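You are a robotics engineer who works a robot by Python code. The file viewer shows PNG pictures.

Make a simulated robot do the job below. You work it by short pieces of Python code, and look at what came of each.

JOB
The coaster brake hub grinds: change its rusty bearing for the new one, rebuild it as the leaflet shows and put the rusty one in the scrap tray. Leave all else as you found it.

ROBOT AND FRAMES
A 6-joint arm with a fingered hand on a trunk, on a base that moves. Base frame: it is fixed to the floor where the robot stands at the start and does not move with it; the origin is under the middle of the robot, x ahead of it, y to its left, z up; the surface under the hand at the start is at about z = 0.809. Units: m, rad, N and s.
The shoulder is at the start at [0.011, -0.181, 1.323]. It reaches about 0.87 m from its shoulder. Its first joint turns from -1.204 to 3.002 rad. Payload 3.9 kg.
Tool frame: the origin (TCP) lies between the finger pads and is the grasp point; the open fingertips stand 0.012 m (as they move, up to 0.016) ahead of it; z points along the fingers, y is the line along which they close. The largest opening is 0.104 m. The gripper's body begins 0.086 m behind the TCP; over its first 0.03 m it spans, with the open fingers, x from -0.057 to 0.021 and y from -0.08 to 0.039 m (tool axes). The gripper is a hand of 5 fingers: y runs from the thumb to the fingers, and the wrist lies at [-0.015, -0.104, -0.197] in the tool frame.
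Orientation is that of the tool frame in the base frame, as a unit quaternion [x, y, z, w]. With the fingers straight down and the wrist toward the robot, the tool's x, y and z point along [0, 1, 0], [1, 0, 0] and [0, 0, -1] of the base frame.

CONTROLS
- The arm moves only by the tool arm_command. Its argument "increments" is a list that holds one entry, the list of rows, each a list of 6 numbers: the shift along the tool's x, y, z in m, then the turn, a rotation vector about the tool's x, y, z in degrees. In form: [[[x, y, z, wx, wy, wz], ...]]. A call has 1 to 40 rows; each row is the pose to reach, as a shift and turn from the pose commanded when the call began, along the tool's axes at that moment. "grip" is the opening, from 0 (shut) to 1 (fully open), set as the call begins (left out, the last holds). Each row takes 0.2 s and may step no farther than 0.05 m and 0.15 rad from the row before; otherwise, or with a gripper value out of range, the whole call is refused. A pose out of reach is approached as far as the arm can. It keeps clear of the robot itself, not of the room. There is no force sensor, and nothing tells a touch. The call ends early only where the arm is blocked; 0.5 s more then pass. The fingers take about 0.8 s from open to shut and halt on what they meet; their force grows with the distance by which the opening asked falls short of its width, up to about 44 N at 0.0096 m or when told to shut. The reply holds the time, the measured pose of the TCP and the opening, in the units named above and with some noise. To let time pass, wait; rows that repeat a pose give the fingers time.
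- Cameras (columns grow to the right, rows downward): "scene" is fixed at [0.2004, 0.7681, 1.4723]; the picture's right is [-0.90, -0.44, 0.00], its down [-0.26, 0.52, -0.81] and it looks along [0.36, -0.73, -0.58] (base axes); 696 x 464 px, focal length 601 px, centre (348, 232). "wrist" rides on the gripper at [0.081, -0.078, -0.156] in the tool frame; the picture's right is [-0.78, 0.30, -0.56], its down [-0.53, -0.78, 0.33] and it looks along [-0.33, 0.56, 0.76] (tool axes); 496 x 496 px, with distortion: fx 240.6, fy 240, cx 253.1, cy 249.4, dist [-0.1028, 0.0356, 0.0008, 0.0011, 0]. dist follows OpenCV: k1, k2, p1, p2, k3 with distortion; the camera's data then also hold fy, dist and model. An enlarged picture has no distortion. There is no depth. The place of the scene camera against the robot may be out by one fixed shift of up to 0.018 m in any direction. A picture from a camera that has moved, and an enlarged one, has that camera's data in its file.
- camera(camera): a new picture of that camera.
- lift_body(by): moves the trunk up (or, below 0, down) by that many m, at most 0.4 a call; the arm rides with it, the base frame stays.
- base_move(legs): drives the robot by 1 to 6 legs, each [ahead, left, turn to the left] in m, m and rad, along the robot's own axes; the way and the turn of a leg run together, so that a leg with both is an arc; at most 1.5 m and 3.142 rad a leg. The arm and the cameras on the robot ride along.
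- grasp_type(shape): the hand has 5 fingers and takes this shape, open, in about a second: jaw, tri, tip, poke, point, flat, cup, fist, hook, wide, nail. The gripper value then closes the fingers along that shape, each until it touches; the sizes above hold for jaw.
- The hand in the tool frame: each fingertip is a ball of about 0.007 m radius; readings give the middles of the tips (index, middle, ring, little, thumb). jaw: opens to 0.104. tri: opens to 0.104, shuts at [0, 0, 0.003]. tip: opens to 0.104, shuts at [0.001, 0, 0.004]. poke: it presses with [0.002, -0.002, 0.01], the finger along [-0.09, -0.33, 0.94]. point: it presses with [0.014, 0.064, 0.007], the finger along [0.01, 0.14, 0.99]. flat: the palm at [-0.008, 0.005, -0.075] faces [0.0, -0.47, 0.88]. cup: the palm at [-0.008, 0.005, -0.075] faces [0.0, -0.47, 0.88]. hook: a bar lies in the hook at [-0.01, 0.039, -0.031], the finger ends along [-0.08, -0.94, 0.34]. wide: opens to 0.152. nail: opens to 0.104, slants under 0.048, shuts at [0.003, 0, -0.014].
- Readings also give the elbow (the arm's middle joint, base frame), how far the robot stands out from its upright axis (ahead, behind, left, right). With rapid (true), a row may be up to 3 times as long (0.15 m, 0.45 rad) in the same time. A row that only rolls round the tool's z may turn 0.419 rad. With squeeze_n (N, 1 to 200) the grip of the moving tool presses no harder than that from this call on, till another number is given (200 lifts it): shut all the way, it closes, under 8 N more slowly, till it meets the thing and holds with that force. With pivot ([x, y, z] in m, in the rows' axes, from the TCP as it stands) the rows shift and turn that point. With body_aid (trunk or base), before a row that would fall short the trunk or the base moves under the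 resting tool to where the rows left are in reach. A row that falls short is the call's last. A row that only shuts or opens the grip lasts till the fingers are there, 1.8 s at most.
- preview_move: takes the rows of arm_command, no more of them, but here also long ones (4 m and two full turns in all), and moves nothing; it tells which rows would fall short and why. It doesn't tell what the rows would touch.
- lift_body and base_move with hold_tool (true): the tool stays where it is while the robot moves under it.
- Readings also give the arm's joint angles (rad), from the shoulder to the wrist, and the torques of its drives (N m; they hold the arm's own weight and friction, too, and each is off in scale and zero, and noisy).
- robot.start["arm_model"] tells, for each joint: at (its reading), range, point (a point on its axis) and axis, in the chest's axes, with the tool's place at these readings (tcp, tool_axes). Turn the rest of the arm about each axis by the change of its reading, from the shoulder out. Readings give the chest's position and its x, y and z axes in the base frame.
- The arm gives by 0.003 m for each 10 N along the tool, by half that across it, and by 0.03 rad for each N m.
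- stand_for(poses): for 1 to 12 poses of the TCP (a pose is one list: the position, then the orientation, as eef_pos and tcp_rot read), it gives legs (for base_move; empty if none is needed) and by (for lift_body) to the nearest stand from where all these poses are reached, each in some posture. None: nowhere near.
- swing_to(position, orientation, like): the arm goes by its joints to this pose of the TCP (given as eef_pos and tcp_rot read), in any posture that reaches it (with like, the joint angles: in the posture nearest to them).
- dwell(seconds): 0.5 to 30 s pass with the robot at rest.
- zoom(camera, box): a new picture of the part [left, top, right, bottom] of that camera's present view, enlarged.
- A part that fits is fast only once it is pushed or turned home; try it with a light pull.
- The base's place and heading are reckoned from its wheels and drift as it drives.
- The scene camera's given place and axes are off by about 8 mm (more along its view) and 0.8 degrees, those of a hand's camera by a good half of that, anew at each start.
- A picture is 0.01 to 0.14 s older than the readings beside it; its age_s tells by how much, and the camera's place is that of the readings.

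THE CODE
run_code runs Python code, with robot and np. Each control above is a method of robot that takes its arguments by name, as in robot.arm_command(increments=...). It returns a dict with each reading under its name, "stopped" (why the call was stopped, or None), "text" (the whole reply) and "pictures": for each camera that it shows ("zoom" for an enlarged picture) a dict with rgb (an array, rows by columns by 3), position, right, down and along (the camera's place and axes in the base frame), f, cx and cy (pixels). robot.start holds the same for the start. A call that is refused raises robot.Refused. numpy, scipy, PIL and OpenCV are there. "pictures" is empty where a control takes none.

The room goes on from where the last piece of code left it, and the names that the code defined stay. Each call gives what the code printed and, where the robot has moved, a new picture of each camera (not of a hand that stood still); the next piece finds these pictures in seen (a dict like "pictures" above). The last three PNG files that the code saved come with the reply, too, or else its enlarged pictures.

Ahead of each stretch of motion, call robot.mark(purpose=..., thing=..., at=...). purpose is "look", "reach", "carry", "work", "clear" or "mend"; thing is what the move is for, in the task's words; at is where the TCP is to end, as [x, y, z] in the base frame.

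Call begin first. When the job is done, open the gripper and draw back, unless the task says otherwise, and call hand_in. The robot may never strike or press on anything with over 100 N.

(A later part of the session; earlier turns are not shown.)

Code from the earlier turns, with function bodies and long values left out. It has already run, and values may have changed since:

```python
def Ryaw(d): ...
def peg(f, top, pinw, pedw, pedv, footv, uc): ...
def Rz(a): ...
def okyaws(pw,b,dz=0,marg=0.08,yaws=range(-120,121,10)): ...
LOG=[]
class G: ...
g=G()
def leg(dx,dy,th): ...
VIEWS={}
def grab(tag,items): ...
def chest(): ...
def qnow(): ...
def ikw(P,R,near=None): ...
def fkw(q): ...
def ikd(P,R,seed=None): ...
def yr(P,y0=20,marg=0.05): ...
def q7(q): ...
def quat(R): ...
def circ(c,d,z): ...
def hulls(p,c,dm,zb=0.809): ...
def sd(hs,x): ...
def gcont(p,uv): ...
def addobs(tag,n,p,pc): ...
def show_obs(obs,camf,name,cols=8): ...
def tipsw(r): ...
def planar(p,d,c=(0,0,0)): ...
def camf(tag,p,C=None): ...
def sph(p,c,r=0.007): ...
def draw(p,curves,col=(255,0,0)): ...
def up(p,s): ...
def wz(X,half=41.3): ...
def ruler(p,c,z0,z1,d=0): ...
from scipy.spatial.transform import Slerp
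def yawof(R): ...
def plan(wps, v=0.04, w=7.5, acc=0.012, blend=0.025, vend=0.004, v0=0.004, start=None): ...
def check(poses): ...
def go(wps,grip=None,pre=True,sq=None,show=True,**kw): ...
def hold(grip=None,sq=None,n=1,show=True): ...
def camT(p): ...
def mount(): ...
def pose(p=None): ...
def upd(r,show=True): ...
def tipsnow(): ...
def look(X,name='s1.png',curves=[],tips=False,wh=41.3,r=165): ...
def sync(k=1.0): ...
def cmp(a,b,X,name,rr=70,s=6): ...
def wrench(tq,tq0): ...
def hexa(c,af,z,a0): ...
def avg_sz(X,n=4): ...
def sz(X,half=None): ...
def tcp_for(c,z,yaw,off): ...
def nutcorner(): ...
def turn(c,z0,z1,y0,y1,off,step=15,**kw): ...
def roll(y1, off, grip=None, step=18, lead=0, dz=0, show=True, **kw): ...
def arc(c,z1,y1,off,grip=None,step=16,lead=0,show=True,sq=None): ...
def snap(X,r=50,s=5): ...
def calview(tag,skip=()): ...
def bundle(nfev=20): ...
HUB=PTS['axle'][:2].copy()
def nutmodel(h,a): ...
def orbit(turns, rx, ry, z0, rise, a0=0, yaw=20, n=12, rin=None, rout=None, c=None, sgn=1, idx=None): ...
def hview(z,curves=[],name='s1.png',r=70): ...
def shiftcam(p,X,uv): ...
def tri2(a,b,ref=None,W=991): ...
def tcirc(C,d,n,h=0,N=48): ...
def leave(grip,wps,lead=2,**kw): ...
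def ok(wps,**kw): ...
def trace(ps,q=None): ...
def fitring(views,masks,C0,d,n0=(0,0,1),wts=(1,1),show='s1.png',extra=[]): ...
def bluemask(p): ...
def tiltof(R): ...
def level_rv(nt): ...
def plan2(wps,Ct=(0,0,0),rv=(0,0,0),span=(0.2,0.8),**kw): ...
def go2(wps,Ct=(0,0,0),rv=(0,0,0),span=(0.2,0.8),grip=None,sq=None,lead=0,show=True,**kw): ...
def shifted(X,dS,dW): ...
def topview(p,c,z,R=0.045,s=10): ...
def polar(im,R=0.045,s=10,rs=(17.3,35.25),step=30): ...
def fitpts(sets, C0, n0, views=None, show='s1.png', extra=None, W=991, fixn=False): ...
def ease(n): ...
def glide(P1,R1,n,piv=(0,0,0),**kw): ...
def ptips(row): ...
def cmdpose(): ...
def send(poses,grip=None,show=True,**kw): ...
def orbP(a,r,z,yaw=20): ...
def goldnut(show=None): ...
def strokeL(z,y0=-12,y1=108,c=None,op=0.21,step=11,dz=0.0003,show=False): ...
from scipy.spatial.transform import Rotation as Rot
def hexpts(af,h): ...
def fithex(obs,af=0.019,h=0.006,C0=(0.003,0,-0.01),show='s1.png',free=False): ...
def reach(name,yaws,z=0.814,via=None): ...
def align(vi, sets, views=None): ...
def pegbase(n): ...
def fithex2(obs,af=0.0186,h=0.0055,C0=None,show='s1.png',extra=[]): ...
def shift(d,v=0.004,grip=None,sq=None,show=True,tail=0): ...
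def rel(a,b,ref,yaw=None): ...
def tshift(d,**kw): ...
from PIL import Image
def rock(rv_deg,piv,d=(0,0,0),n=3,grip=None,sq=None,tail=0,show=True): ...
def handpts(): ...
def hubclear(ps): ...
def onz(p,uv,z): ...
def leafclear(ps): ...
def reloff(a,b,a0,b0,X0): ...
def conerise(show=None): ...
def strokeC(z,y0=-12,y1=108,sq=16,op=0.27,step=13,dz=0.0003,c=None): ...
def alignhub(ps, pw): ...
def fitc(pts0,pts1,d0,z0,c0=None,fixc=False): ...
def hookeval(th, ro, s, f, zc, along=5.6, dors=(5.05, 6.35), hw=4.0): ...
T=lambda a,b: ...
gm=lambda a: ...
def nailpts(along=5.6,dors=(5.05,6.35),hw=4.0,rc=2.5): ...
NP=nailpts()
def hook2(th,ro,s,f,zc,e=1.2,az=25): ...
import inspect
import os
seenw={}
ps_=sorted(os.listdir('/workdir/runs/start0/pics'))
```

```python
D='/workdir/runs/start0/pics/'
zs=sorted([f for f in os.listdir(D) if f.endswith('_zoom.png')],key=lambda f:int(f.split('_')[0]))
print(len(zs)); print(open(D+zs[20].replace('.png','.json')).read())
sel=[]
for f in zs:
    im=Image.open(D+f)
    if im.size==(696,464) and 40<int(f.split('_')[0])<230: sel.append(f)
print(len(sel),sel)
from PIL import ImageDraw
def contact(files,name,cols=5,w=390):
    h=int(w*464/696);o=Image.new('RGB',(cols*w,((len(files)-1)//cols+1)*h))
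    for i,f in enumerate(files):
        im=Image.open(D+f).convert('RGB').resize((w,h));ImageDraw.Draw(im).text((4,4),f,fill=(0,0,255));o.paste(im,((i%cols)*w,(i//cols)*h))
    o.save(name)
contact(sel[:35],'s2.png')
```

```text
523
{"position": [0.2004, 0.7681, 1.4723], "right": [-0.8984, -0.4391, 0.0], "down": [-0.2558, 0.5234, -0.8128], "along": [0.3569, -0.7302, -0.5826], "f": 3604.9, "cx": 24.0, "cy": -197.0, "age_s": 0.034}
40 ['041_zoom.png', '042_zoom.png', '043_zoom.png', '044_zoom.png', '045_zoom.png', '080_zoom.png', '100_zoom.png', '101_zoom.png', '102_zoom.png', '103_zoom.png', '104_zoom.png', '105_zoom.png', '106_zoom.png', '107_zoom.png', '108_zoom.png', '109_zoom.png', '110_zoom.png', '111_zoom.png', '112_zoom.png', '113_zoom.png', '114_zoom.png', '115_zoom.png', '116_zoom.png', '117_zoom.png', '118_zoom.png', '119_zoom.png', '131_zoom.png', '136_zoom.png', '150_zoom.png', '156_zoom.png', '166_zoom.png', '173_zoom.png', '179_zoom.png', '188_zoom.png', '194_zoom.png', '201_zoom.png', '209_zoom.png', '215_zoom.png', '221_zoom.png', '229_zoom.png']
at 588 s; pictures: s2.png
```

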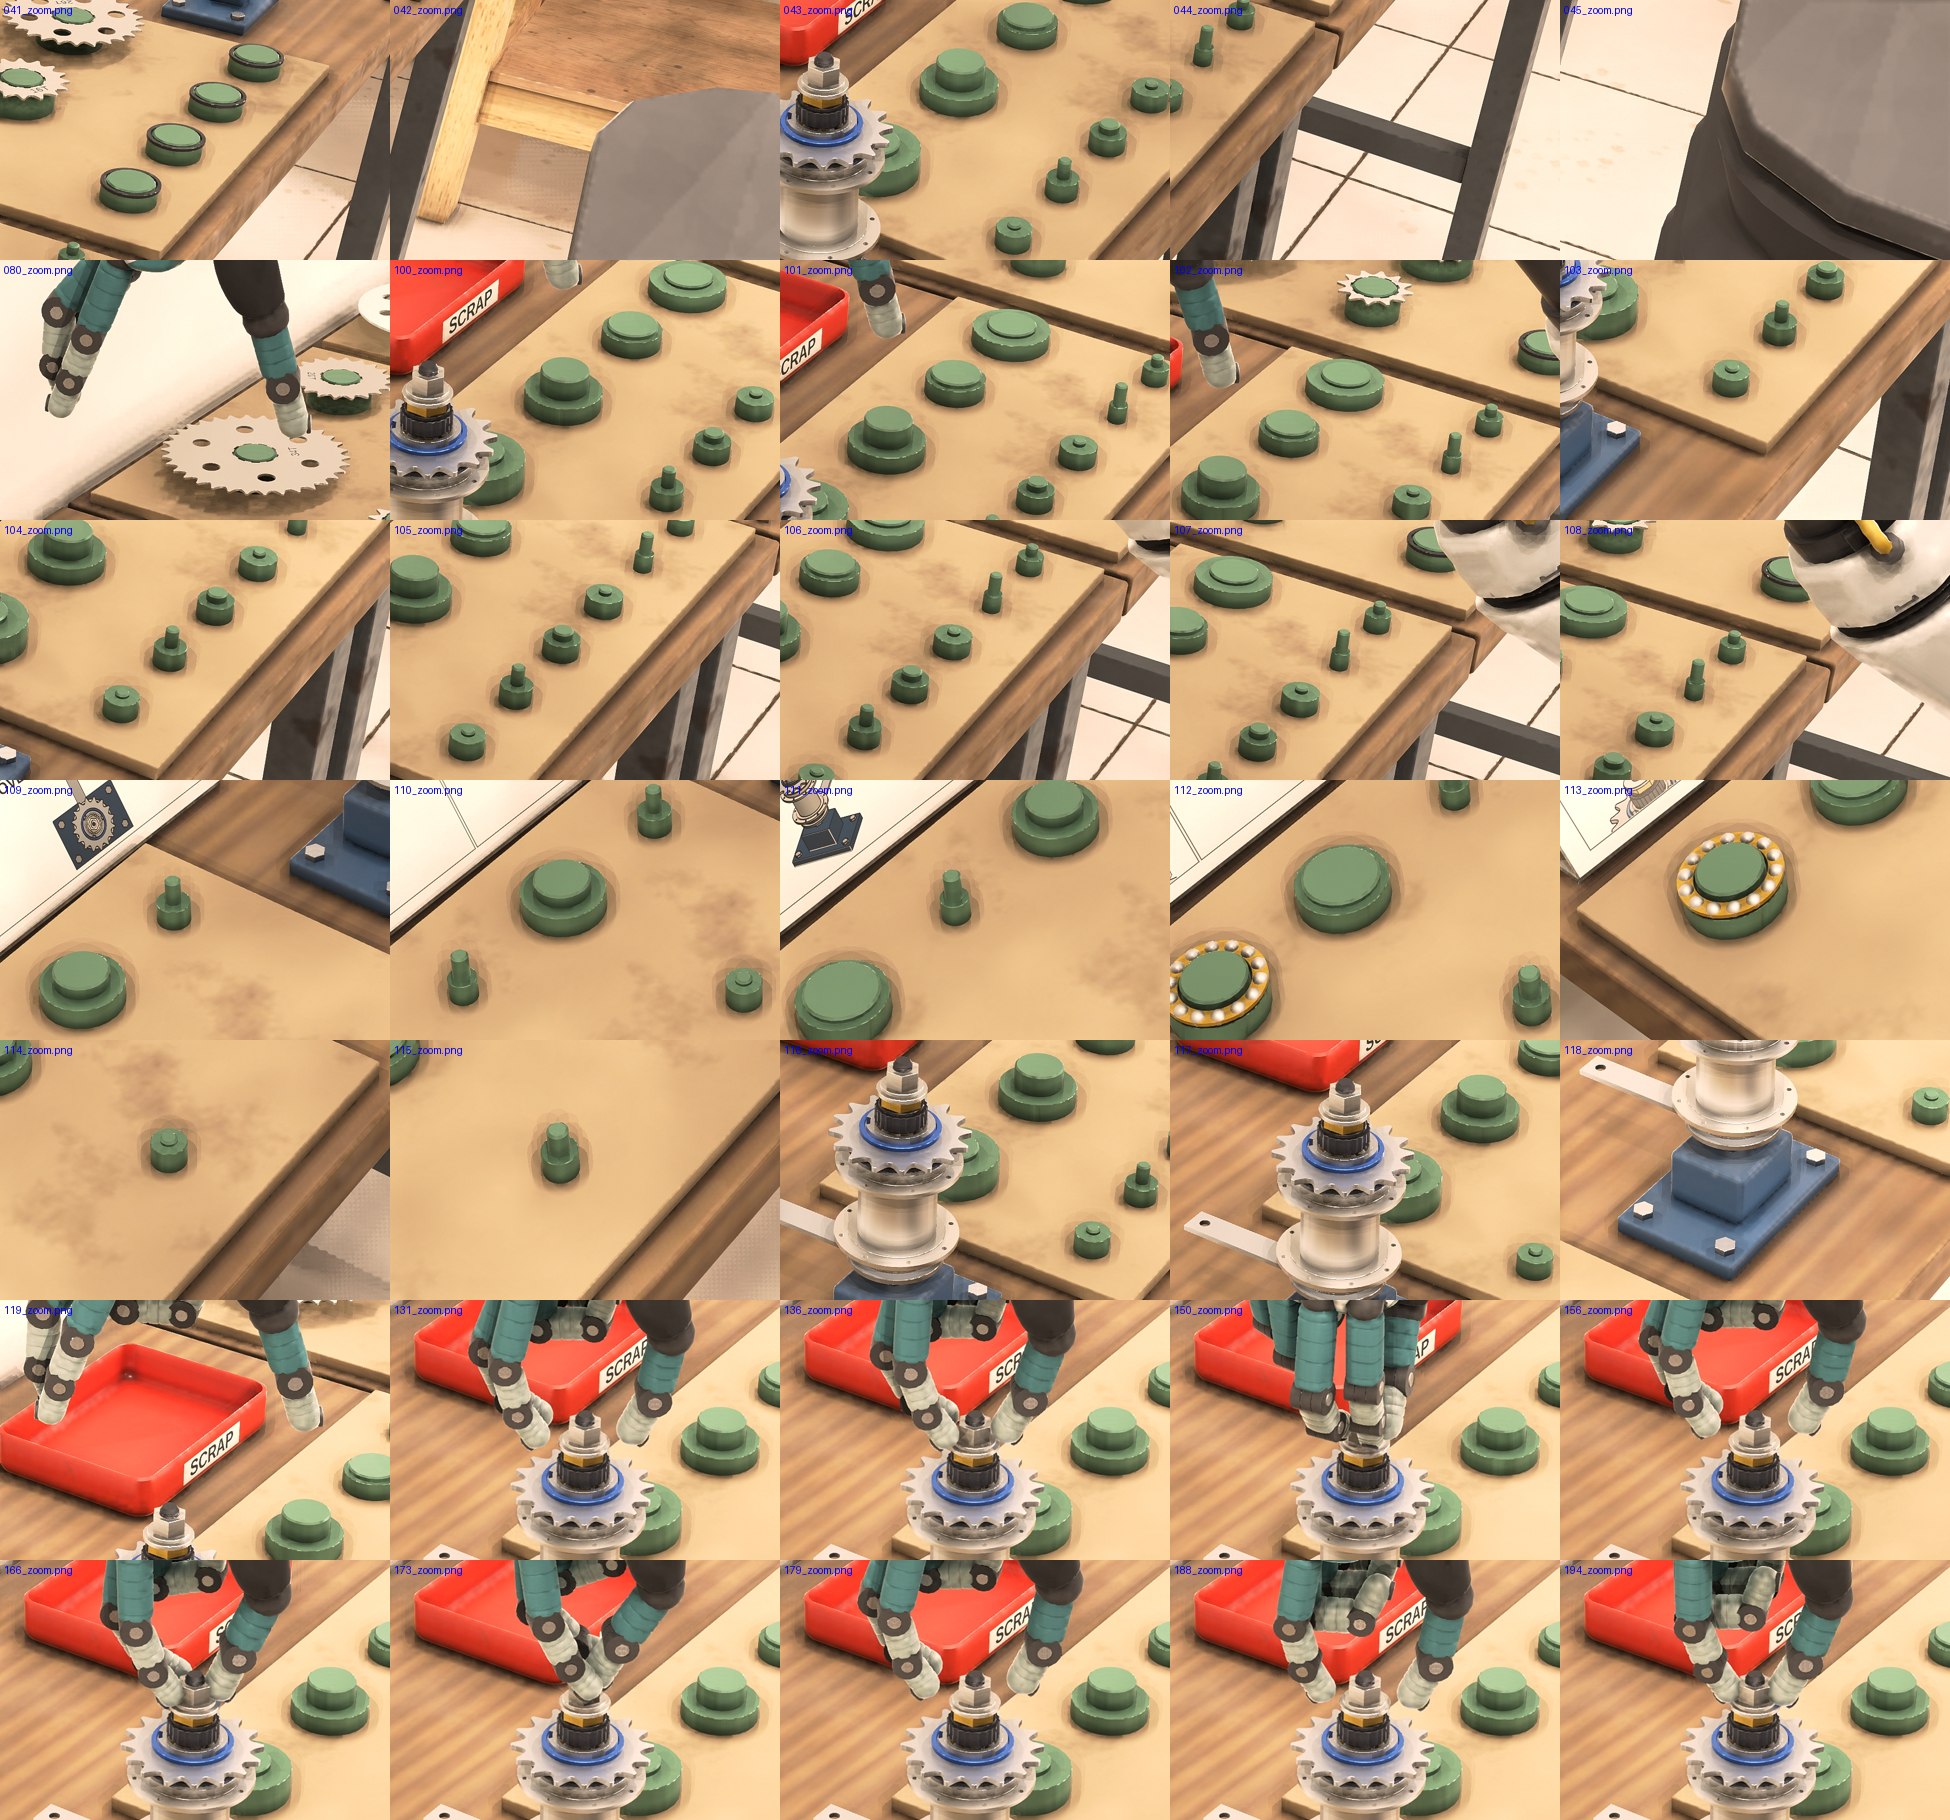

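```python
contact(['166_zoom.png','194_zoom.png','201_zoom.png','209_zoom.png','215_zoom.png','221_zoom.png'],'s2.png',cols=2,w=990)
```

```text
at 588 s; pictures: s2.png
```

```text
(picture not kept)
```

```python
for l in LOG[-8:]:
    P_,R_=l['cam'];T=P_+np.array(l['fingertips'])@R_.T
    print(l['time_s'],l['shape'],'w',l['gripper_width'],'cmd',l['cmd'][0].round(4),'meas',P_.round(4),'tq',l['joint torques'])
    print('     idx',((T[0]-np.r_[HUB,0.9165])*1e3).round(1),'thumb',((T[4]-np.r_[HUB,0.9165])*1e3).round(1))
zs=sorted([f for f in os.listdir(D) if f.endswith('_zoom.png')],key=lambda f:int(f.split('_')[0]))
print([(f,Image.open(D+f).size) for f in zs[-22:]])
```

```text
577.2 tri w 0.0275 cmd [0.5858 0.132  0.8531] meas [0.5848 0.1311 0.8568] tq [8.36, -0.85, -0.58, 5.64, -0.5, 0.69, -0.14]
     idx [ 85.3 132.2 -63.9] thumb [ 55.1 103.  -63.1]
578.6 tri w 0.0389 cmd [0.5858 0.132  0.8531] meas [0.5858 0.1314 0.8538] tq [9.5, -1.53, -0.78, 7.77, -0.44, 0.82, -0.03]
     idx [ 92.1 136.4 -67. ] thumb [ 50.  100.1 -65.1]
580.8 tri w 0.0385 cmd [0.5127 0.0159 0.992 ] meas [0.5121 0.0138 0.9934] tq [7.42, 3.79, -0.51, 6.33, -0.59, 0.79, -0.09]
     idx [20.8 14.5 72.9] thumb [-26.1 -12.5  74.4]
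581.7 nail w 0.0985 cmd [0.5127 0.0159 0.992 ] meas [0.513  0.0154 0.9929] tq [6.72, 4.02, -0.71, 6.36, -0.51, 0.9, -0.09]
     idx [56.1 19.  75.3] thumb [-53.7 -21.9  74.3]
583.9 nail w 0.0419 cmd [0.5149 0.0163 0.9169] meas [0.5131 0.0168 0.9173] tq [6.14, 4.4, -0.62, 7.78, -0.66, 1.09, -0.04]
     idx [26.1  9.5 16.1] thumb [-27.3 -10.9  15.7]
585.0 nail w 0.0419 cmd [0.5143 0.0163 0.9109] meas [0.5141 0.0171 0.9127] tq [6.2, 4.81, -0.46, 6.63, -0.44, 0.91, -0.1]
     idx [27.1  9.8 11.4] thumb [-26.4 -10.5  11.1]
585.8 nail w 0.0345 cmd [0.5143 0.0163 0.9109] meas [0.5143 0.0172 0.9126] tq [5.92, 4.48, -0.39, 7.02, -0.57, 0.84, -0.11]
     idx [22.8  9.7 11.6] thumb [-24.2  -7.5  10.2]
587.3 nail w 0.0092 cmd [0.5143 0.0163 0.9169] meas [0.514  0.0165 0.917 ] tq [5.39, 5.3, -0.33, 7.15, -0.63, 0.56, -0.18]
     idx [10.3  5.  14.5] thumb [-12.3  -4.   14.5]
[('1715_zoom.png', (496, 496)), ('1720_zoom.png', (696, 464)), ('1722_zoom.png', (496, 496)), ('1729_zoom.png', (696, 464)), ('1731_zoom.png', (496, 496)), ('1740_zoom.png', (696, 464)), ('1742_zoom.png', (496, 496)), ('1744_zoom.png', (696, 464)), ('1749_zoom.png', (696, 464)), ('1751_zoom.png', (496, 496)), ('1756_zoom.png', (696, 464)), ('1758_zoom.png', (496, 496)), ('1761_zoom.png', (696, 464)), ('1763_zoom.png', (496, 496)), ('1768_zoom.png', (696, 464)), ('1770_zoom.png', (496, 496)), ('1772_zoom.png', (696, 464)), ('1774_zoom.png', (496, 496)), ('1775_zoom.png', (696, 464)), ('1776_zoom.png', (696, 464)), ('1777_zoom.png', (696, 464)), ('1779_zoom.png', (496, 496))]
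at 588 s; pictures: none, as the robot has not moved
```

```python
o=Image.new('RGB',(1990,1990))
for i,(a,b) in enumerate([('1756_zoom.png','1758_zoom.png'),('1761_zoom.png','1763_zoom.png')]):
    A=Image.open(D+a).convert('RGB').crop((190,110,520,440)).resize((990,990),Image.LANCZOS);B=Image.open(D+b).convert('RGB').resize((990,990),Image.LANCZOS)
    o.paste(A,(0,i*995));o.paste(B,(995,i*995))
o.save('s2.png')
```

```text
at 588 s; pictures: s2.png
```

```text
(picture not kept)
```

```python
for l in LOG:
    if l['shape']=='nail' and (l['time_s']>525 or 160<l['time_s']<228):
        T=np.array(l['fingertips'])*1e3
        print(l['time_s'],'w',l['gripper_width'],'dy %.1f'%(T[0,1]-T[4,1]),T[0],T[4],'cmdz %.4f measz %.4f'%(l['cmd'][0][2],l['cam'][0][2]),np.degrees(tiltof(l['cam'][1])).round(1),l['joint torques'][3],l['joint torques'][5])
```

```text
161.3 w 0.0142 dy 29.9 [  3.4  14.1 -13. ] [  1.5 -15.8 -15.2] cmdz 0.9505 measz 0.9510 [ 0.2 -0.  -0. ] 5.51 0.2
162.4 w 0.0136 dy 29.7 [  2.9  13.9 -12.8] [  1.5 -15.8 -15.2] cmdz 0.9590 measz 0.9576 [0.2 0.3 0. ] 6.73 0.27
165.9 w 0.0136 dy 29.7 [  2.9  13.9 -12.8] [  1.5 -15.8 -15.2] cmdz 0.8330 measz 0.8330 [0.2 0.1 0. ] 6.03 0.75
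167.0 w 0.0136 dy 29.7 [  2.9  13.9 -12.8] [  1.5 -15.8 -15.2] cmdz 0.8148 measz 0.8154 [0.2 0.2 0. ] 5.2 0.55
169.0 w 0.0316 dy 48.2 [  1.5  23.3 -13.4] [  2.1 -24.9 -15.2] cmdz 0.8148 measz 0.8154 [0.1 0.1 0. ] 5.16 0.75
172.1 w 0.0316 dy 48.2 [  1.5  23.3 -13.4] [  2.1 -24.9 -15.2] cmdz 0.9462 measz 0.9461 [0.1 0.1 0. ] 6.72 0.99
173.1 w 0.0316 dy 48.2 [  1.5  23.3 -13.4] [  2.1 -24.9 -15.2] cmdz 0.9451 measz 0.9444 [0.2 0.1 0. ] 7.51 0.99
174.4 w 0.0183 dy 35.7 [  2.7  16.4 -12.9] [  3.3 -19.3 -14.8] cmdz 0.9451 measz 0.9464 [0.1 0.1 0. ] 5.96 0.28
175.5 w 0.0177 dy 34.8 [  2.7  16.4 -12.9] [  1.8 -18.4 -14.5] cmdz 0.9545 measz 0.9545 [0.3 0.2 0. ] 7.29 0.61
179.7 w 0.0177 dy 36.1 [  2.7  16.4 -12.9] [  2.1 -19.7 -13.2] cmdz 0.8250 measz 0.8254 [-0.   0.1 -0. ] 3.96 0.15
180.7 w 0.0177 dy 36.1 [  2.7  16.4 -12.9] [  2.1 -19.7 -13.2] cmdz 0.8150 measz 0.8163 [0.  0.3 0. ] 3.63 0.44
182.2 w 0.0426 dy 58.2 [  0.8  28.7 -13.5] [  0.8 -29.5 -15.2] cmdz 0.8150 measz 0.8160 [0.1 0.3 0. ] 3.95 0.33
185.5 w 0.0426 dy 58.2 [  0.8  28.7 -13.5] [  0.8 -29.5 -15.2] cmdz 0.9570 measz 0.9582 [-0.   0.2 -0. ] 6.83 0.99
190.8 w 0.0426 dy 58.2 [  0.8  28.7 -13.5] [  0.8 -29.5 -15.2] cmdz 0.9245 measz 0.9242 [0.1 0.2 0. ] 6.78 0.94
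191.4 w 0.0426 dy 58.3 [  0.6  28.8 -13.7] [  0.8 -29.5 -15.2] cmdz 0.9220 measz 0.9228 [-0.1  0.2 -0. ] 5.72 0.78
192.1 w 0.0354 dy 50.1 [  1.9  22.9 -13.8] [  1.  -27.2 -15. ] cmdz 0.9220 measz 0.9225 [-0.1  0.3 -0. ] 5.86 0.75
193.5 w 0.0324 dy 49.1 [  1.3  23.2 -13.5] [  0.7 -25.9 -13. ] cmdz 0.9275 measz 0.9264 [0.2 0.1 0. ] 8.68 1.24
194.2 w 0.0315 dy 49.1 [  1.3  23.2 -13.5] [  0.7 -25.9 -13. ] cmdz 0.9275 measz 0.9267 [0.1 0.1 0. ] 8.89 1.43
195.1 w 0.0297 dy 48.4 [  3.   22.5 -11.2] [  0.7 -25.9 -13. ] cmdz 0.9315 measz 0.9280 [0.3 0.2 0. ] 11.07 1.97
196.4 w 0.0178 dy 35.1 [  5.9  17.6 -13.1] [  2.1 -17.5 -14.1] cmdz 0.9360 measz 0.9323 [0.1 0.2 0. ] 9.82 1.68
197.8 w 0.0418 dy 56.8 [  1.7  28.  -14.1] [  1.3 -28.8 -15.1] cmdz 0.9325 measz 0.9317 [0.  0.3 0. ] 7.44 0.97
198.9 w 0.0417 dy 56.8 [  1.7  28.  -14.1] [  1.3 -28.8 -15.1] cmdz 0.9210 measz 0.9228 [-0.2  0.3 -0. ] 5.57 0.44
199.9 w 0.0354 dy 50.6 [  1.8  24.7 -13.7] [  2.5 -25.9 -15.3] cmdz 0.9210 measz 0.9233 [-0.3  0.3 -0. ] 5.21 -0.2
200.6 w 0.0352 dy 50.6 [  1.8  24.7 -13.7] [  2.5 -25.9 -15.3] cmdz 0.9210 measz 0.9236 [-0.3  0.3 -0. ] 5.48 -0.24
201.7 w 0.025 dy 36.1 [  1.8  18.3 -13.7] [  2.4 -17.8 -16.5] cmdz 0.9380 measz 0.9362 [0.1 0.3 0. ] 6.71 0.06
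203.0 w 0.0412 dy 56.1 [  1.2  27.4 -14.2] [  0.9 -28.7 -14.8] cmdz 0.9370 measz 0.9361 [0.  0.2 0. ] 6.8 0.85
203.9 w 0.0415 dy 56.5 [  2.   27.8 -13.5] [  0.9 -28.7 -14.8] cmdz 0.9218 measz 0.9223 [-0.2  0.2 -0. ] 5.15 0.45
204.7 w 0.0357 dy 49.6 [  2.1  24.8 -14. ] [  0.7 -24.8 -15.1] cmdz 0.9218 measz 0.9221 [-0.3  0.3 -0. ] 5.55 0.04
205.6 w 0.0347 dy 49.1 [  2.   23.8 -14.1] [  1.9 -25.3 -15.2] cmdz 0.9218 measz 0.9222 [-0.3  0.3 -0. ] 6.1 -0.12
206.6 w 0.0343 dy 49.1 [  2.   23.8 -14.1] [  1.9 -25.3 -15.2] cmdz 0.9231 measz 0.9238 [-0.1  0.3 -0. ] 6.22 0.02
207.8 w 0.0329 dy 50.3 [  1.2  24.7 -12.1] [  1.2 -25.6 -15.4] cmdz 0.9251 measz 0.9243 [0.  0.2 0. ] 7.28 0.66
208.7 w 0.032 dy 49.3 [  1.2  24.7 -12.1] [  1.2 -24.6 -14. ] cmdz 0.9286 measz 0.9254 [0.1 0.1 0. ] 8.84 0.96
209.7 w 0.027 dy 32.7 [  2.8  14.9 -16.1] [  0.8 -17.8 -16.3] cmdz 0.9321 measz 0.9315 [-0.   0.3 -0. ] 9.29 0.93
210.6 w 0.0163 dy 33.6 [  3.9  16.2 -13.6] [  1.1 -17.4 -13.5] cmdz 0.9356 measz 0.9328 [0.  0.2 0. ] 8.55 0.73
211.6 w 0.0432 dy 59.0 [  1.1  30.2 -14.1] [  0.9 -28.8 -14. ] cmdz 0.9336 measz 0.9330 [0.1 0.3 0. ] 7.27 0.89
212.3 w 0.0423 dy 57.3 [  0.4  28.4 -14.5] [  1.8 -28.9 -15.3] cmdz 0.9232 measz 0.9235 [-0.   0.3 -0. ] 6.36 0.78
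212.6 w 0.0423 dy 57.3 [  0.4  28.4 -14.5] [  1.8 -28.9 -15.3] cmdz 0.9222 measz 0.9234 [-0.   0.3 -0. ] 6.83 0.44
213.8 w 0.0352 dy 49.1 [  1.4  23.6 -14.3] [  2.1 -25.5 -15.7] cmdz 0.9222 measz 0.9233 [0.  0.3 0. ] 5.63 0.37
215.1 w 0.0335 dy 48.5 [  1.4  23.6 -14.3] [  0.6 -24.9 -15.8] cmdz 0.9295 measz 0.9299 [0.1 0.3 0. ] 7.27 0.92
216.5 w 0.0332 dy 48.9 [  1.4  23.6 -14.3] [  1.1 -25.3 -15.2] cmdz 0.9470 measz 0.9471 [0.1 0.2 0. ] 7.29 0.76
220.5 w 0.0324 dy 47.9 [  1.5  22.9 -13.3] [  2.5 -25.  -14. ] cmdz 0.8225 measz 0.8224 [  1.  -13.2  -0.1] 5.14 0.63
221.4 w 0.0324 dy 48.6 [  1.6  23.6 -14.2] [  2.5 -25.  -14. ] cmdz 0.8157 measz 0.8147 [  1.  -13.3  -0.1] 5.18 0.57
223.4 w 0.0445 dy 61.6 [  0.8  30.2 -14.3] [  0.4 -31.4 -14.7] cmdz 0.8157 measz 0.8160 [  1.3 -13.5  -0.2] 4.68 0.5
226.7 w 0.0445 dy 61.6 [  0.8  30.2 -14.3] [  0.4 -31.4 -14.7] cmdz 0.9900 measz 0.9906 [-0.   0.1 -0. ] 6.29 0.95
533.1 w 0.0994 dy 116.9 [-1.  58.1  2.3] [  0.1 -58.8   2.2] cmdz 0.9950 measz 0.9970 [0.2 0.2 0. ] 6.26 0.86
535.9 w 0.0423 dy 57.0 [  1.3  27.6 -14.9] [  0.6 -29.4 -14.2] cmdz 0.9229 measz 0.9223 [-1.5  6.  -0.1] 6.82 0.96
537.4 w 0.0422 dy 57.0 [  1.3  27.6 -14.9] [  0.6 -29.4 -14.2] cmdz 0.9167 measz 0.9178 [-1.5  5.9 -0.1] 6.81 0.76
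538.1 w 0.0362 dy 51.5 [  1.8  24.3 -13.3] [  2.1 -27.2 -15.7] cmdz 0.9167 measz 0.9180 [-1.5  5.9 -0.1] 6.75 0.55
541.0 w 0.0348 dy 51.6 [  1.6  24.4 -13.2] [  2.1 -27.2 -15.7] cmdz 0.9767 measz 0.9769 [-1.4  5.9 -0.1] 6.64 0.88
544.7 w 0.0348 dy 50.8 [  1.5  24.2 -13.4] [  3.1 -26.6 -14.1] cmdz 0.8251 measz 0.8250 [-1.7  7.1 -0.1] 2.73 1.02
546.0 w 0.0348 dy 51.8 [  1.5  24.2 -13.4] [  3.1 -27.6 -15.8] cmdz 0.8151 measz 0.8145 [-1.6  7.2 -0.1] 2.53 0.75
547.2 w 0.0427 dy 60.5 [  0.8  29.2 -13.5] [  1.7 -31.3 -14.2] cmdz 0.8151 measz 0.8149 [-1.6  7.2 -0.1] 2.09 0.35
551.4 w 0.0507 dy 66.8 [ -0.5  33.3 -11.7] [  0.  -33.5 -12.5] cmdz 0.9235 measz 0.9236 [-1.1  6.6 -0.1] 7.16 1.03
552.6 w 0.0507 dy 66.8 [ -0.5  33.3 -11.7] [  0.  -33.5 -12.5] cmdz 0.9157 measz 0.9183 [-1.1  6.7 -0.1] 6.81 1.03
553.8 w 0.0494 dy 61.0 [  1.3  30.1 -12.9] [  1.1 -30.9 -13.8] cmdz 0.9157 measz 0.9181 [-1.1  6.7 -0.1] 7.06 1.24
555.4 w 0.0494 dy 62.1 [  0.3  31.  -13. ] [  0.3 -31.1 -14.5] cmdz 0.9317 measz 0.9328 [-1.1  6.6 -0.1] 7.97 0.82
559.0 w 0.0495 dy 60.0 [  1.6  29.5 -13.1] [  1.3 -30.5 -13.3] cmdz 0.8349 measz 0.8347 [-0.5  7.  -0. ] 5.39 1.04
560.2 w 0.0495 dy 60.0 [  1.6  29.5 -13.1] [  1.3 -30.5 -13.3] cmdz 0.8151 measz 0.8164 [-0.3  7.  -0. ] 5.12 1.0
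561.0 w 0.0521 dy 64.3 [  1.6  32.2 -10.9] [  0.3 -32.1 -11.3] cmdz 0.8151 measz 0.8167 [-0.4  6.9 -0. ] 5.57 0.84
563.7 w 0.0528 dy 66.7 [ -0.2  33.2 -10. ] [  0.9 -33.5 -11.7] cmdz 0.9900 measz 0.9918 [-0.1  0.2 -0. ] 7.15 0.82
581.7 w 0.0985 dy 117.2 [ 0.1 59.3  1.2] [ -0.5 -57.9   2.1] cmdz 0.9920 measz 0.9929 [-0.1  0.1 -0. ] 6.36 0.9
583.9 w 0.0419 dy 57.2 [  1.2  27.5 -14.8] [  0.6 -29.7 -15.3] cmdz 0.9169 measz 0.9173 [-0.9  3.7 -0. ] 7.78 1.09
585.0 w 0.0419 dy 57.2 [  1.2  27.5 -14.8] [  0.6 -29.7 -15.3] cmdz 0.9109 measz 0.9127 [-0.8  3.6 -0. ] 6.63 0.91
585.8 w 0.0345 dy 50.1 [  2.6  23.2 -15. ] [  2.6 -26.9 -14.4] cmdz 0.9109 measz 0.9126 [-0.9  3.6 -0. ] 7.02 0.84
587.3 w 0.0092 dy 24.4 [  2.9  10.4 -13.7] [  2.3 -14.  -14.1] cmdz 0.9169 measz 0.9170 [-0.8  3.6 -0. ] 7.15 0.56
at 588 s; pictures: none, as the robot has not moved
```

```python
robot.mark(purpose='mend',thing='rusty bearing',at=[0.5139,0.0161,0.9085])
tq_free=list(g.r['joint torques'])
P0=g.P.copy(); d=Ryaw(20)@np.array([0,-0.0005,0])
zs_=[0.9169,0.9169,0.9169,0.9160,0.9140,0.9120,0.9100,0.9085]
ps=[(np.r_[(P0+d*min(1,(i+1)/3))[:2],z],g.R) for i,z in enumerate(zs_)]
send(ps,0.385,squeeze_n=10)
XB=np.r_[HUB,0.919]
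look(XB,'s1.png',r=130,wh=41.3)
```

```text
t 590.3  pos [0.5123 0.0166 0.9123] yaw 20.2 err [-1.5  0.5  3.8] [0.08 0.16 0.23] w 0.0408 tq [4.89, 4.3, 4.68, -0.54, 0.34, -0.15] tips [[1.2, 26.8, -14.2], [-10.0, -4.5, -47.2], [1.5, -27.9, -15.1]]
at 590 s; pictures: scene, wrist, s1.png
```

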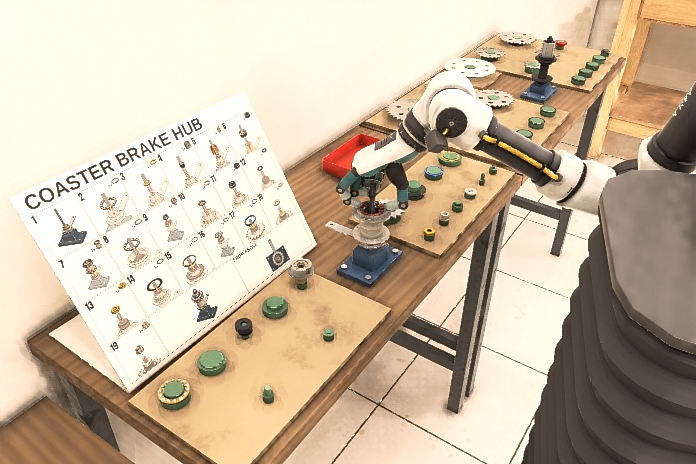

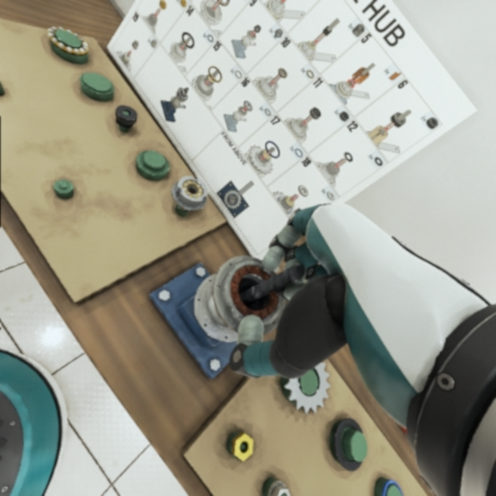

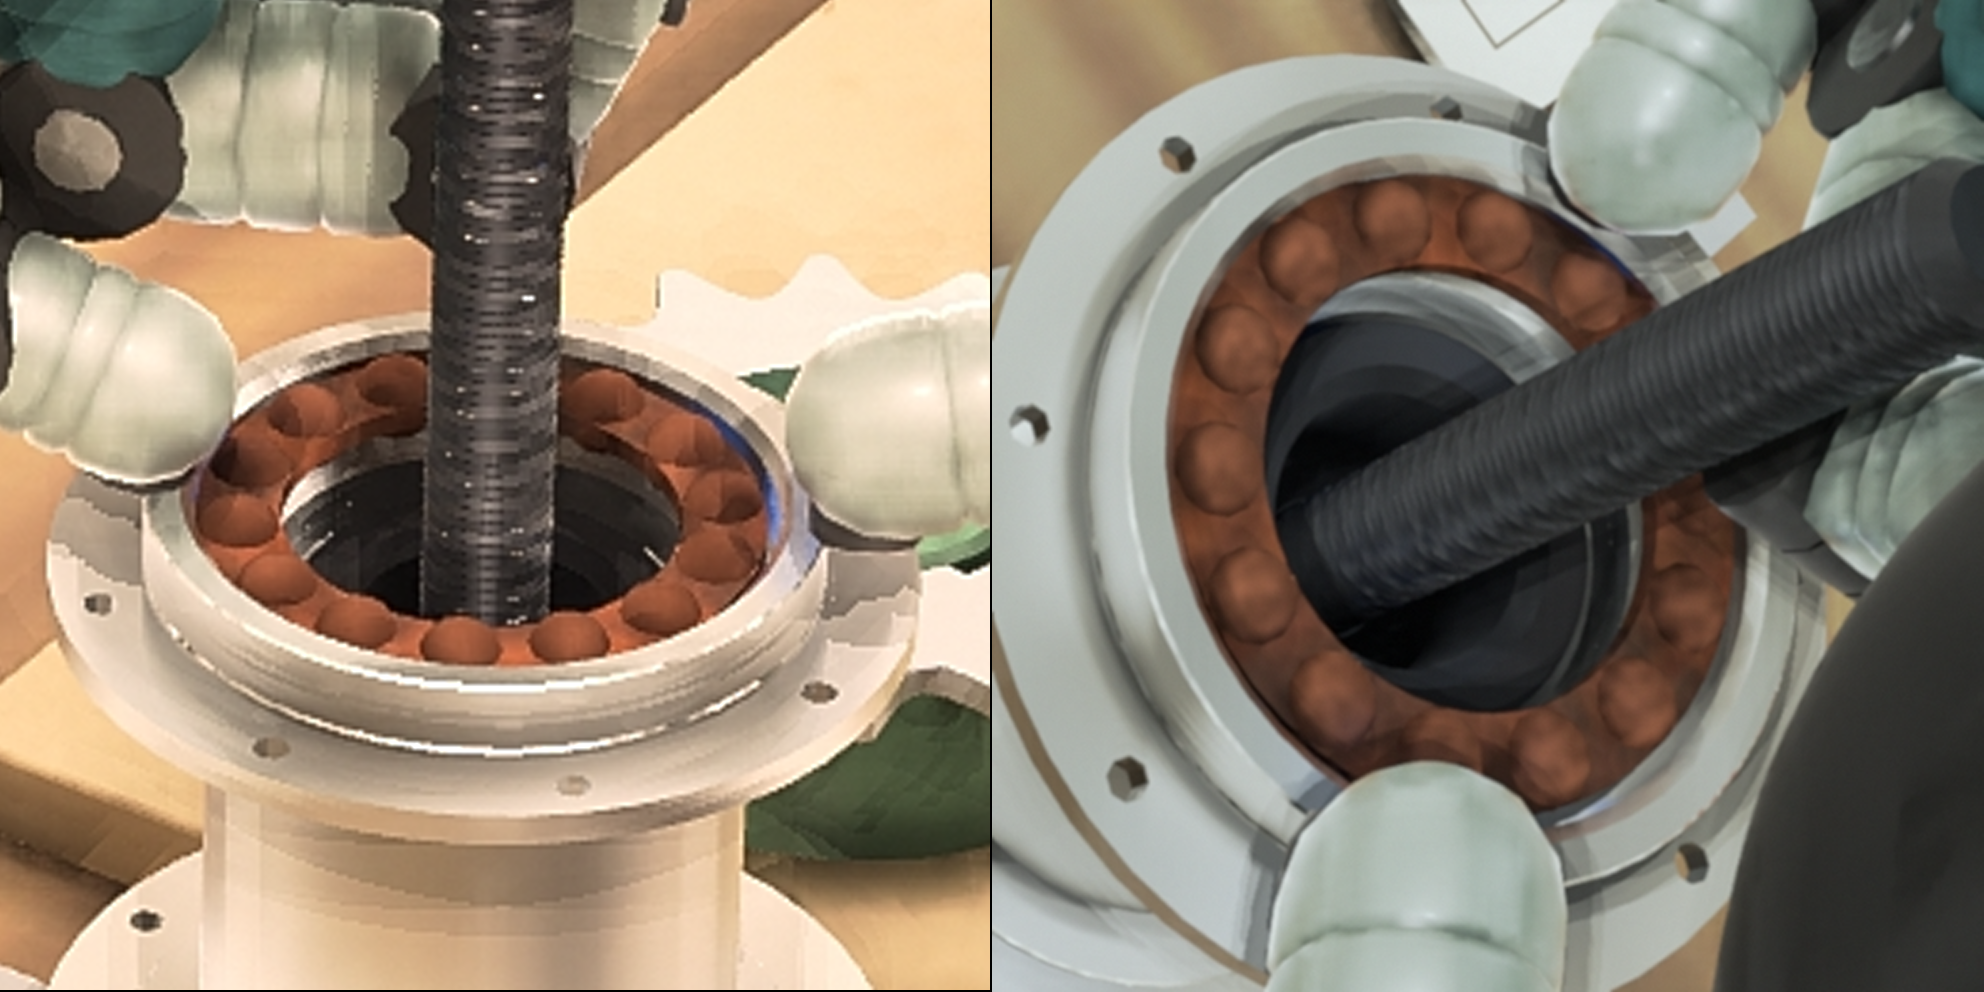

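```python
robot.mark(purpose='mend',thing='rusty bearing',at=[0.5148,0.0164,0.9085])
tshift([0,1.2,0],grip=0,sq=10,tail=3)
look(XB,'s1.png',r=130,wh=41.3)
```

```text
t 591.5  pos [0.5111 0.0154 0.9123] yaw 20.2 err [-3.8 -1.1  3.8] [0.03 0.25 0.21] w 0.0271 tq [6.13, 4.44, 6.12, -0.15, 1.42, -0.03] tips [[3.0, 16.7, -14.9], [-9.5, -2.9, -53.2], [0.5, -22.0, -16.2]]
at 593 s; pictures: scene, wrist, s1.png
```

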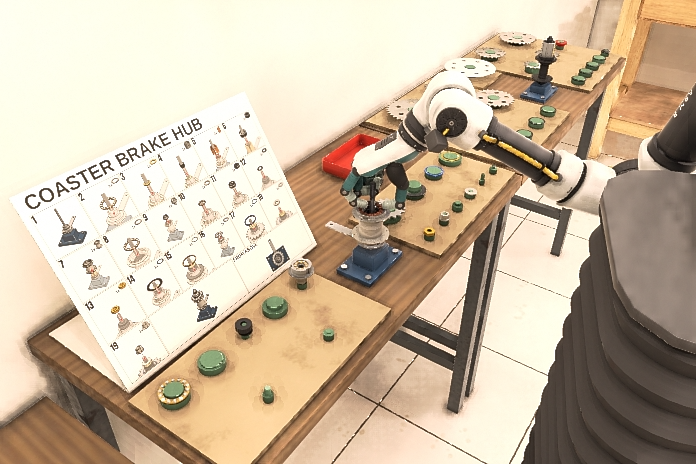

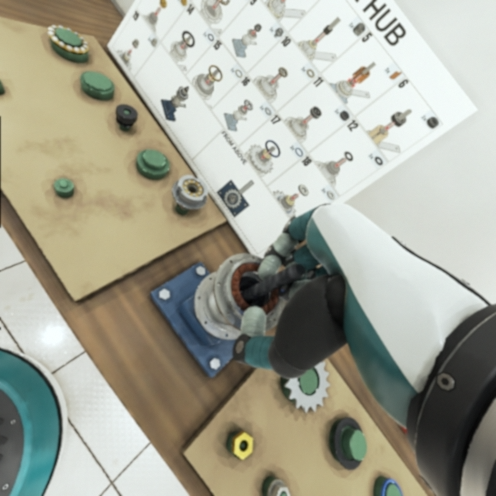

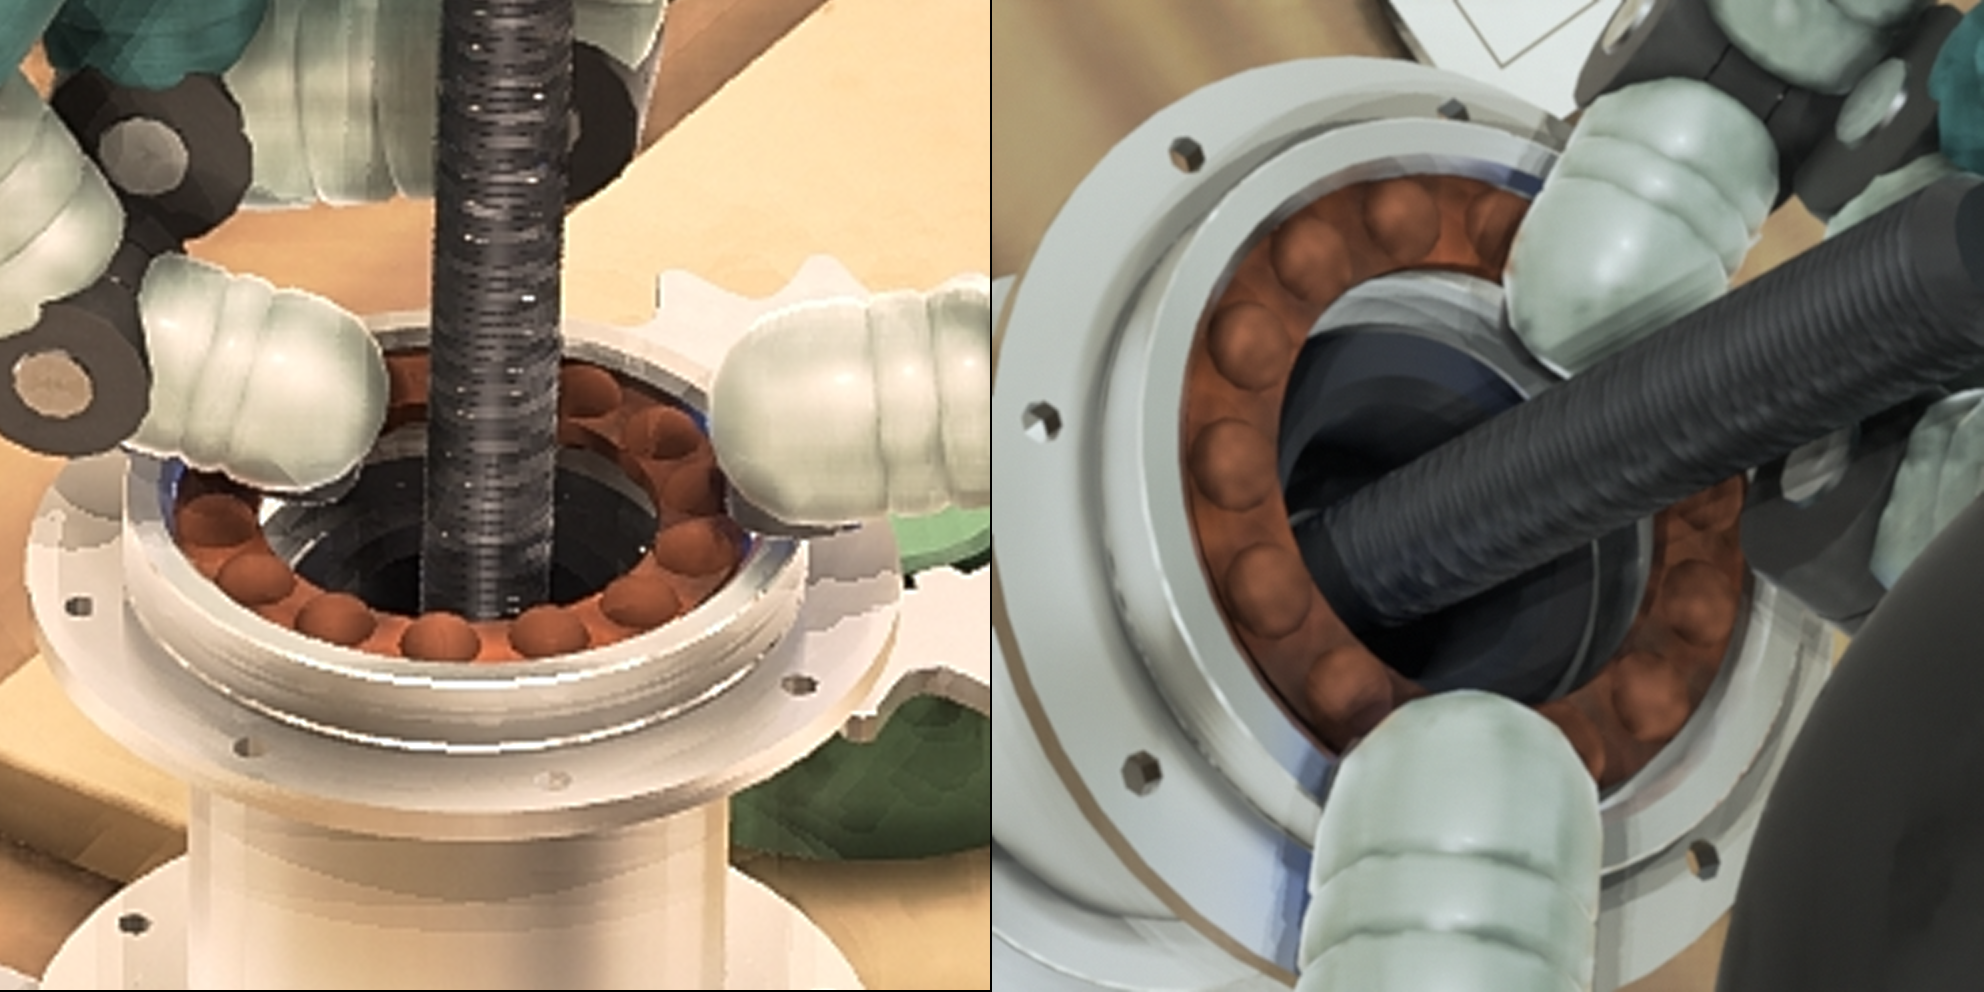

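```python
robot.mark(purpose='mend',thing='rusty bearing',at=[0.5140,0.0161,0.9168])
shift([-0.0008,-0.0003,0.0083],v=0.0013)
look(XB,'s1.png',r=130,wh=41.3)
```

```text
t 595.0  pos [0.5129 0.0174 0.9174] yaw 20.1 err [-1.2  1.2  0.6] [0.   0.3  0.16] w 0.0059 tq [6.5, 5.52, 7.55, -0.75, 0.51, -0.12] tips [[4.4, 8.5, -14.1], [-9.5, -1.9, -58.4], [2.6, -11.1, -16.3]]
at 595 s; pictures: scene, wrist, s1.png
```

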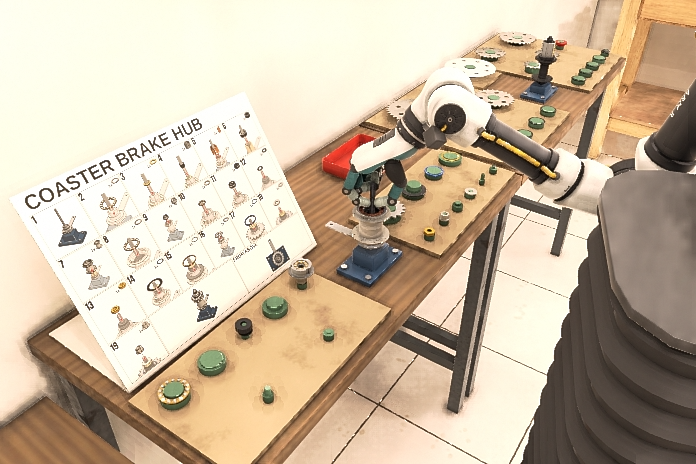

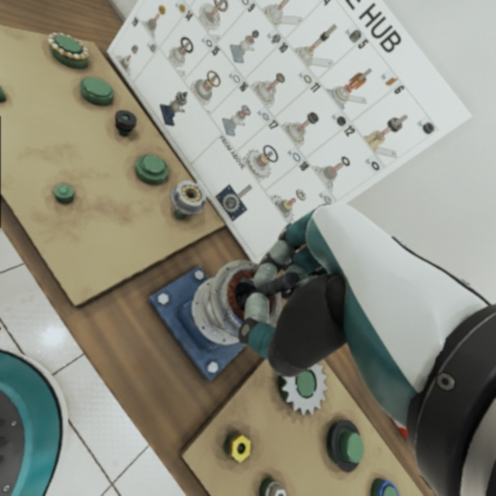

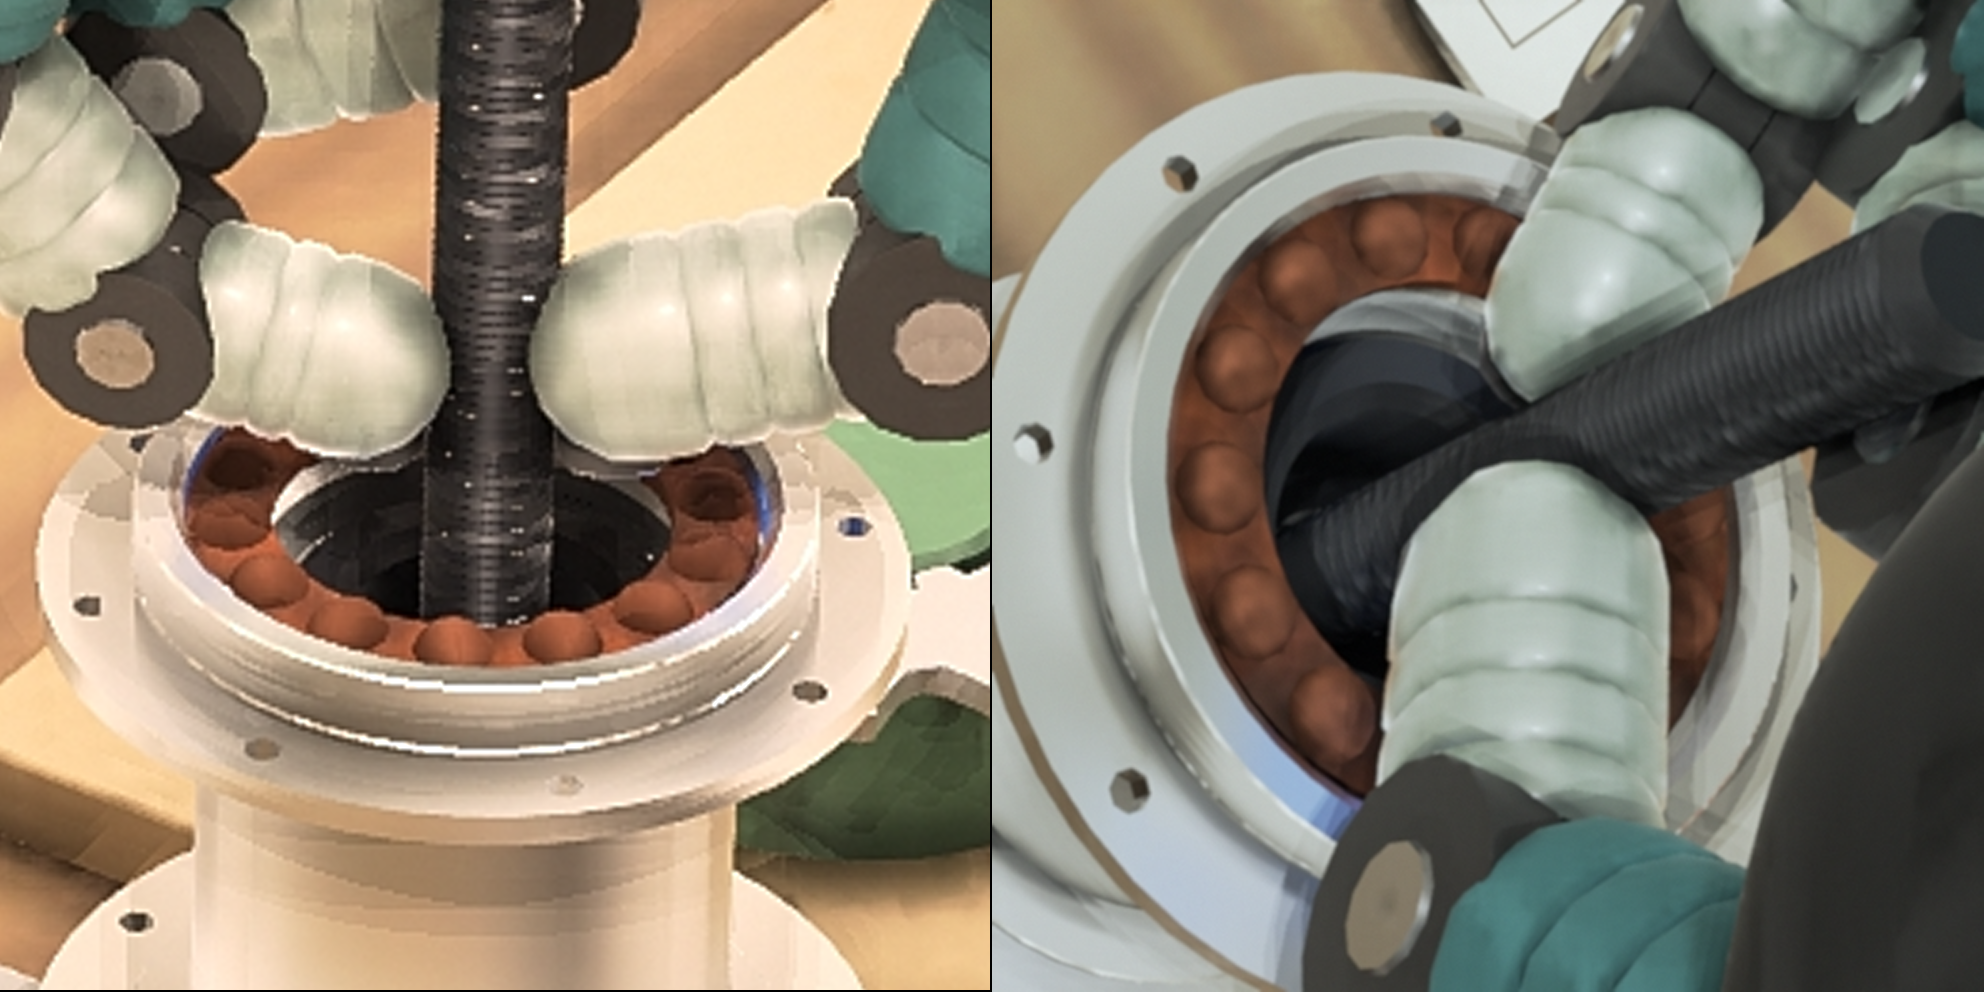

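```python
ZE=0.9165
Ci=np.array([0.0020,0.0220,-0.0139])
yh=Ryaw(20)[:,1]; xh=Ryaw(20)[:,0]
rvR=np.radians([3.5,5.0,0])
Rt=Ryaw(20)@Rot.from_rotvec(rvR).as_matrix()
Xi=np.r_[HUB,ZE]+yh*0.0130+np.array([0,0,0.0085])
Pt=Xi-Rt@Ci
print(Pt,g.P)
sl=Slerp([0,1],Rot.from_matrix([g.R,Rt]))
a_=[0,0.15,0.45,0.8,1,1,1];b_=[0,0,0,0.15,0.45,0.8,1]
X0=g.P+g.R@Ci
ps=[]
for a,b in zip(a_,b_):
    R=sl(a).as_matrix();X=np.r_[(X0+(Xi-X0)*a)[:2],X0[2]+(Xi[2]-X0[2])*b];ps.append((X-R@Ci,R))
robot.mark(purpose='mend',thing='rusty bearing',at=Pt.round(4).tolist())
send(ps,0.283,squeeze_n=20)
def hubtips():
    T=tipsnow()[[0,4]]-np.r_[HUB,ZE];A=Ryaw(yawof(g.R))
    o=np.c_[T@A[:,0],T@A[:,1],T[:,2]]*1e3;print('index x,y,z',o[0].round(1),'thumb',o[1].round(1));return o
hubtips()
look(XB,'s1.png',r=140,wh=45)
```

```text
[0.5036 0.0128 0.9123] [0.5141 0.0162 0.9168]
t 597.3  pos [0.5032 0.0143 0.9134] yaw 20.3 err [-0.3  1.5  1.1] [0.2  0.08 0.1 ] w 0.0303 tq [5.86, 5.87, 6.96, -0.4, 0.92, -0.04] tips [[2.6, 22.2, -14.4], [-9.0, -4.3, -46.9], [1.8, -23.5, -15.2]]
index x,y,z [ 2.  13.4 10.1] thumb [  1.1 -32.1  13.6]
at 597 s; pictures: scene, wrist, s1.png
```

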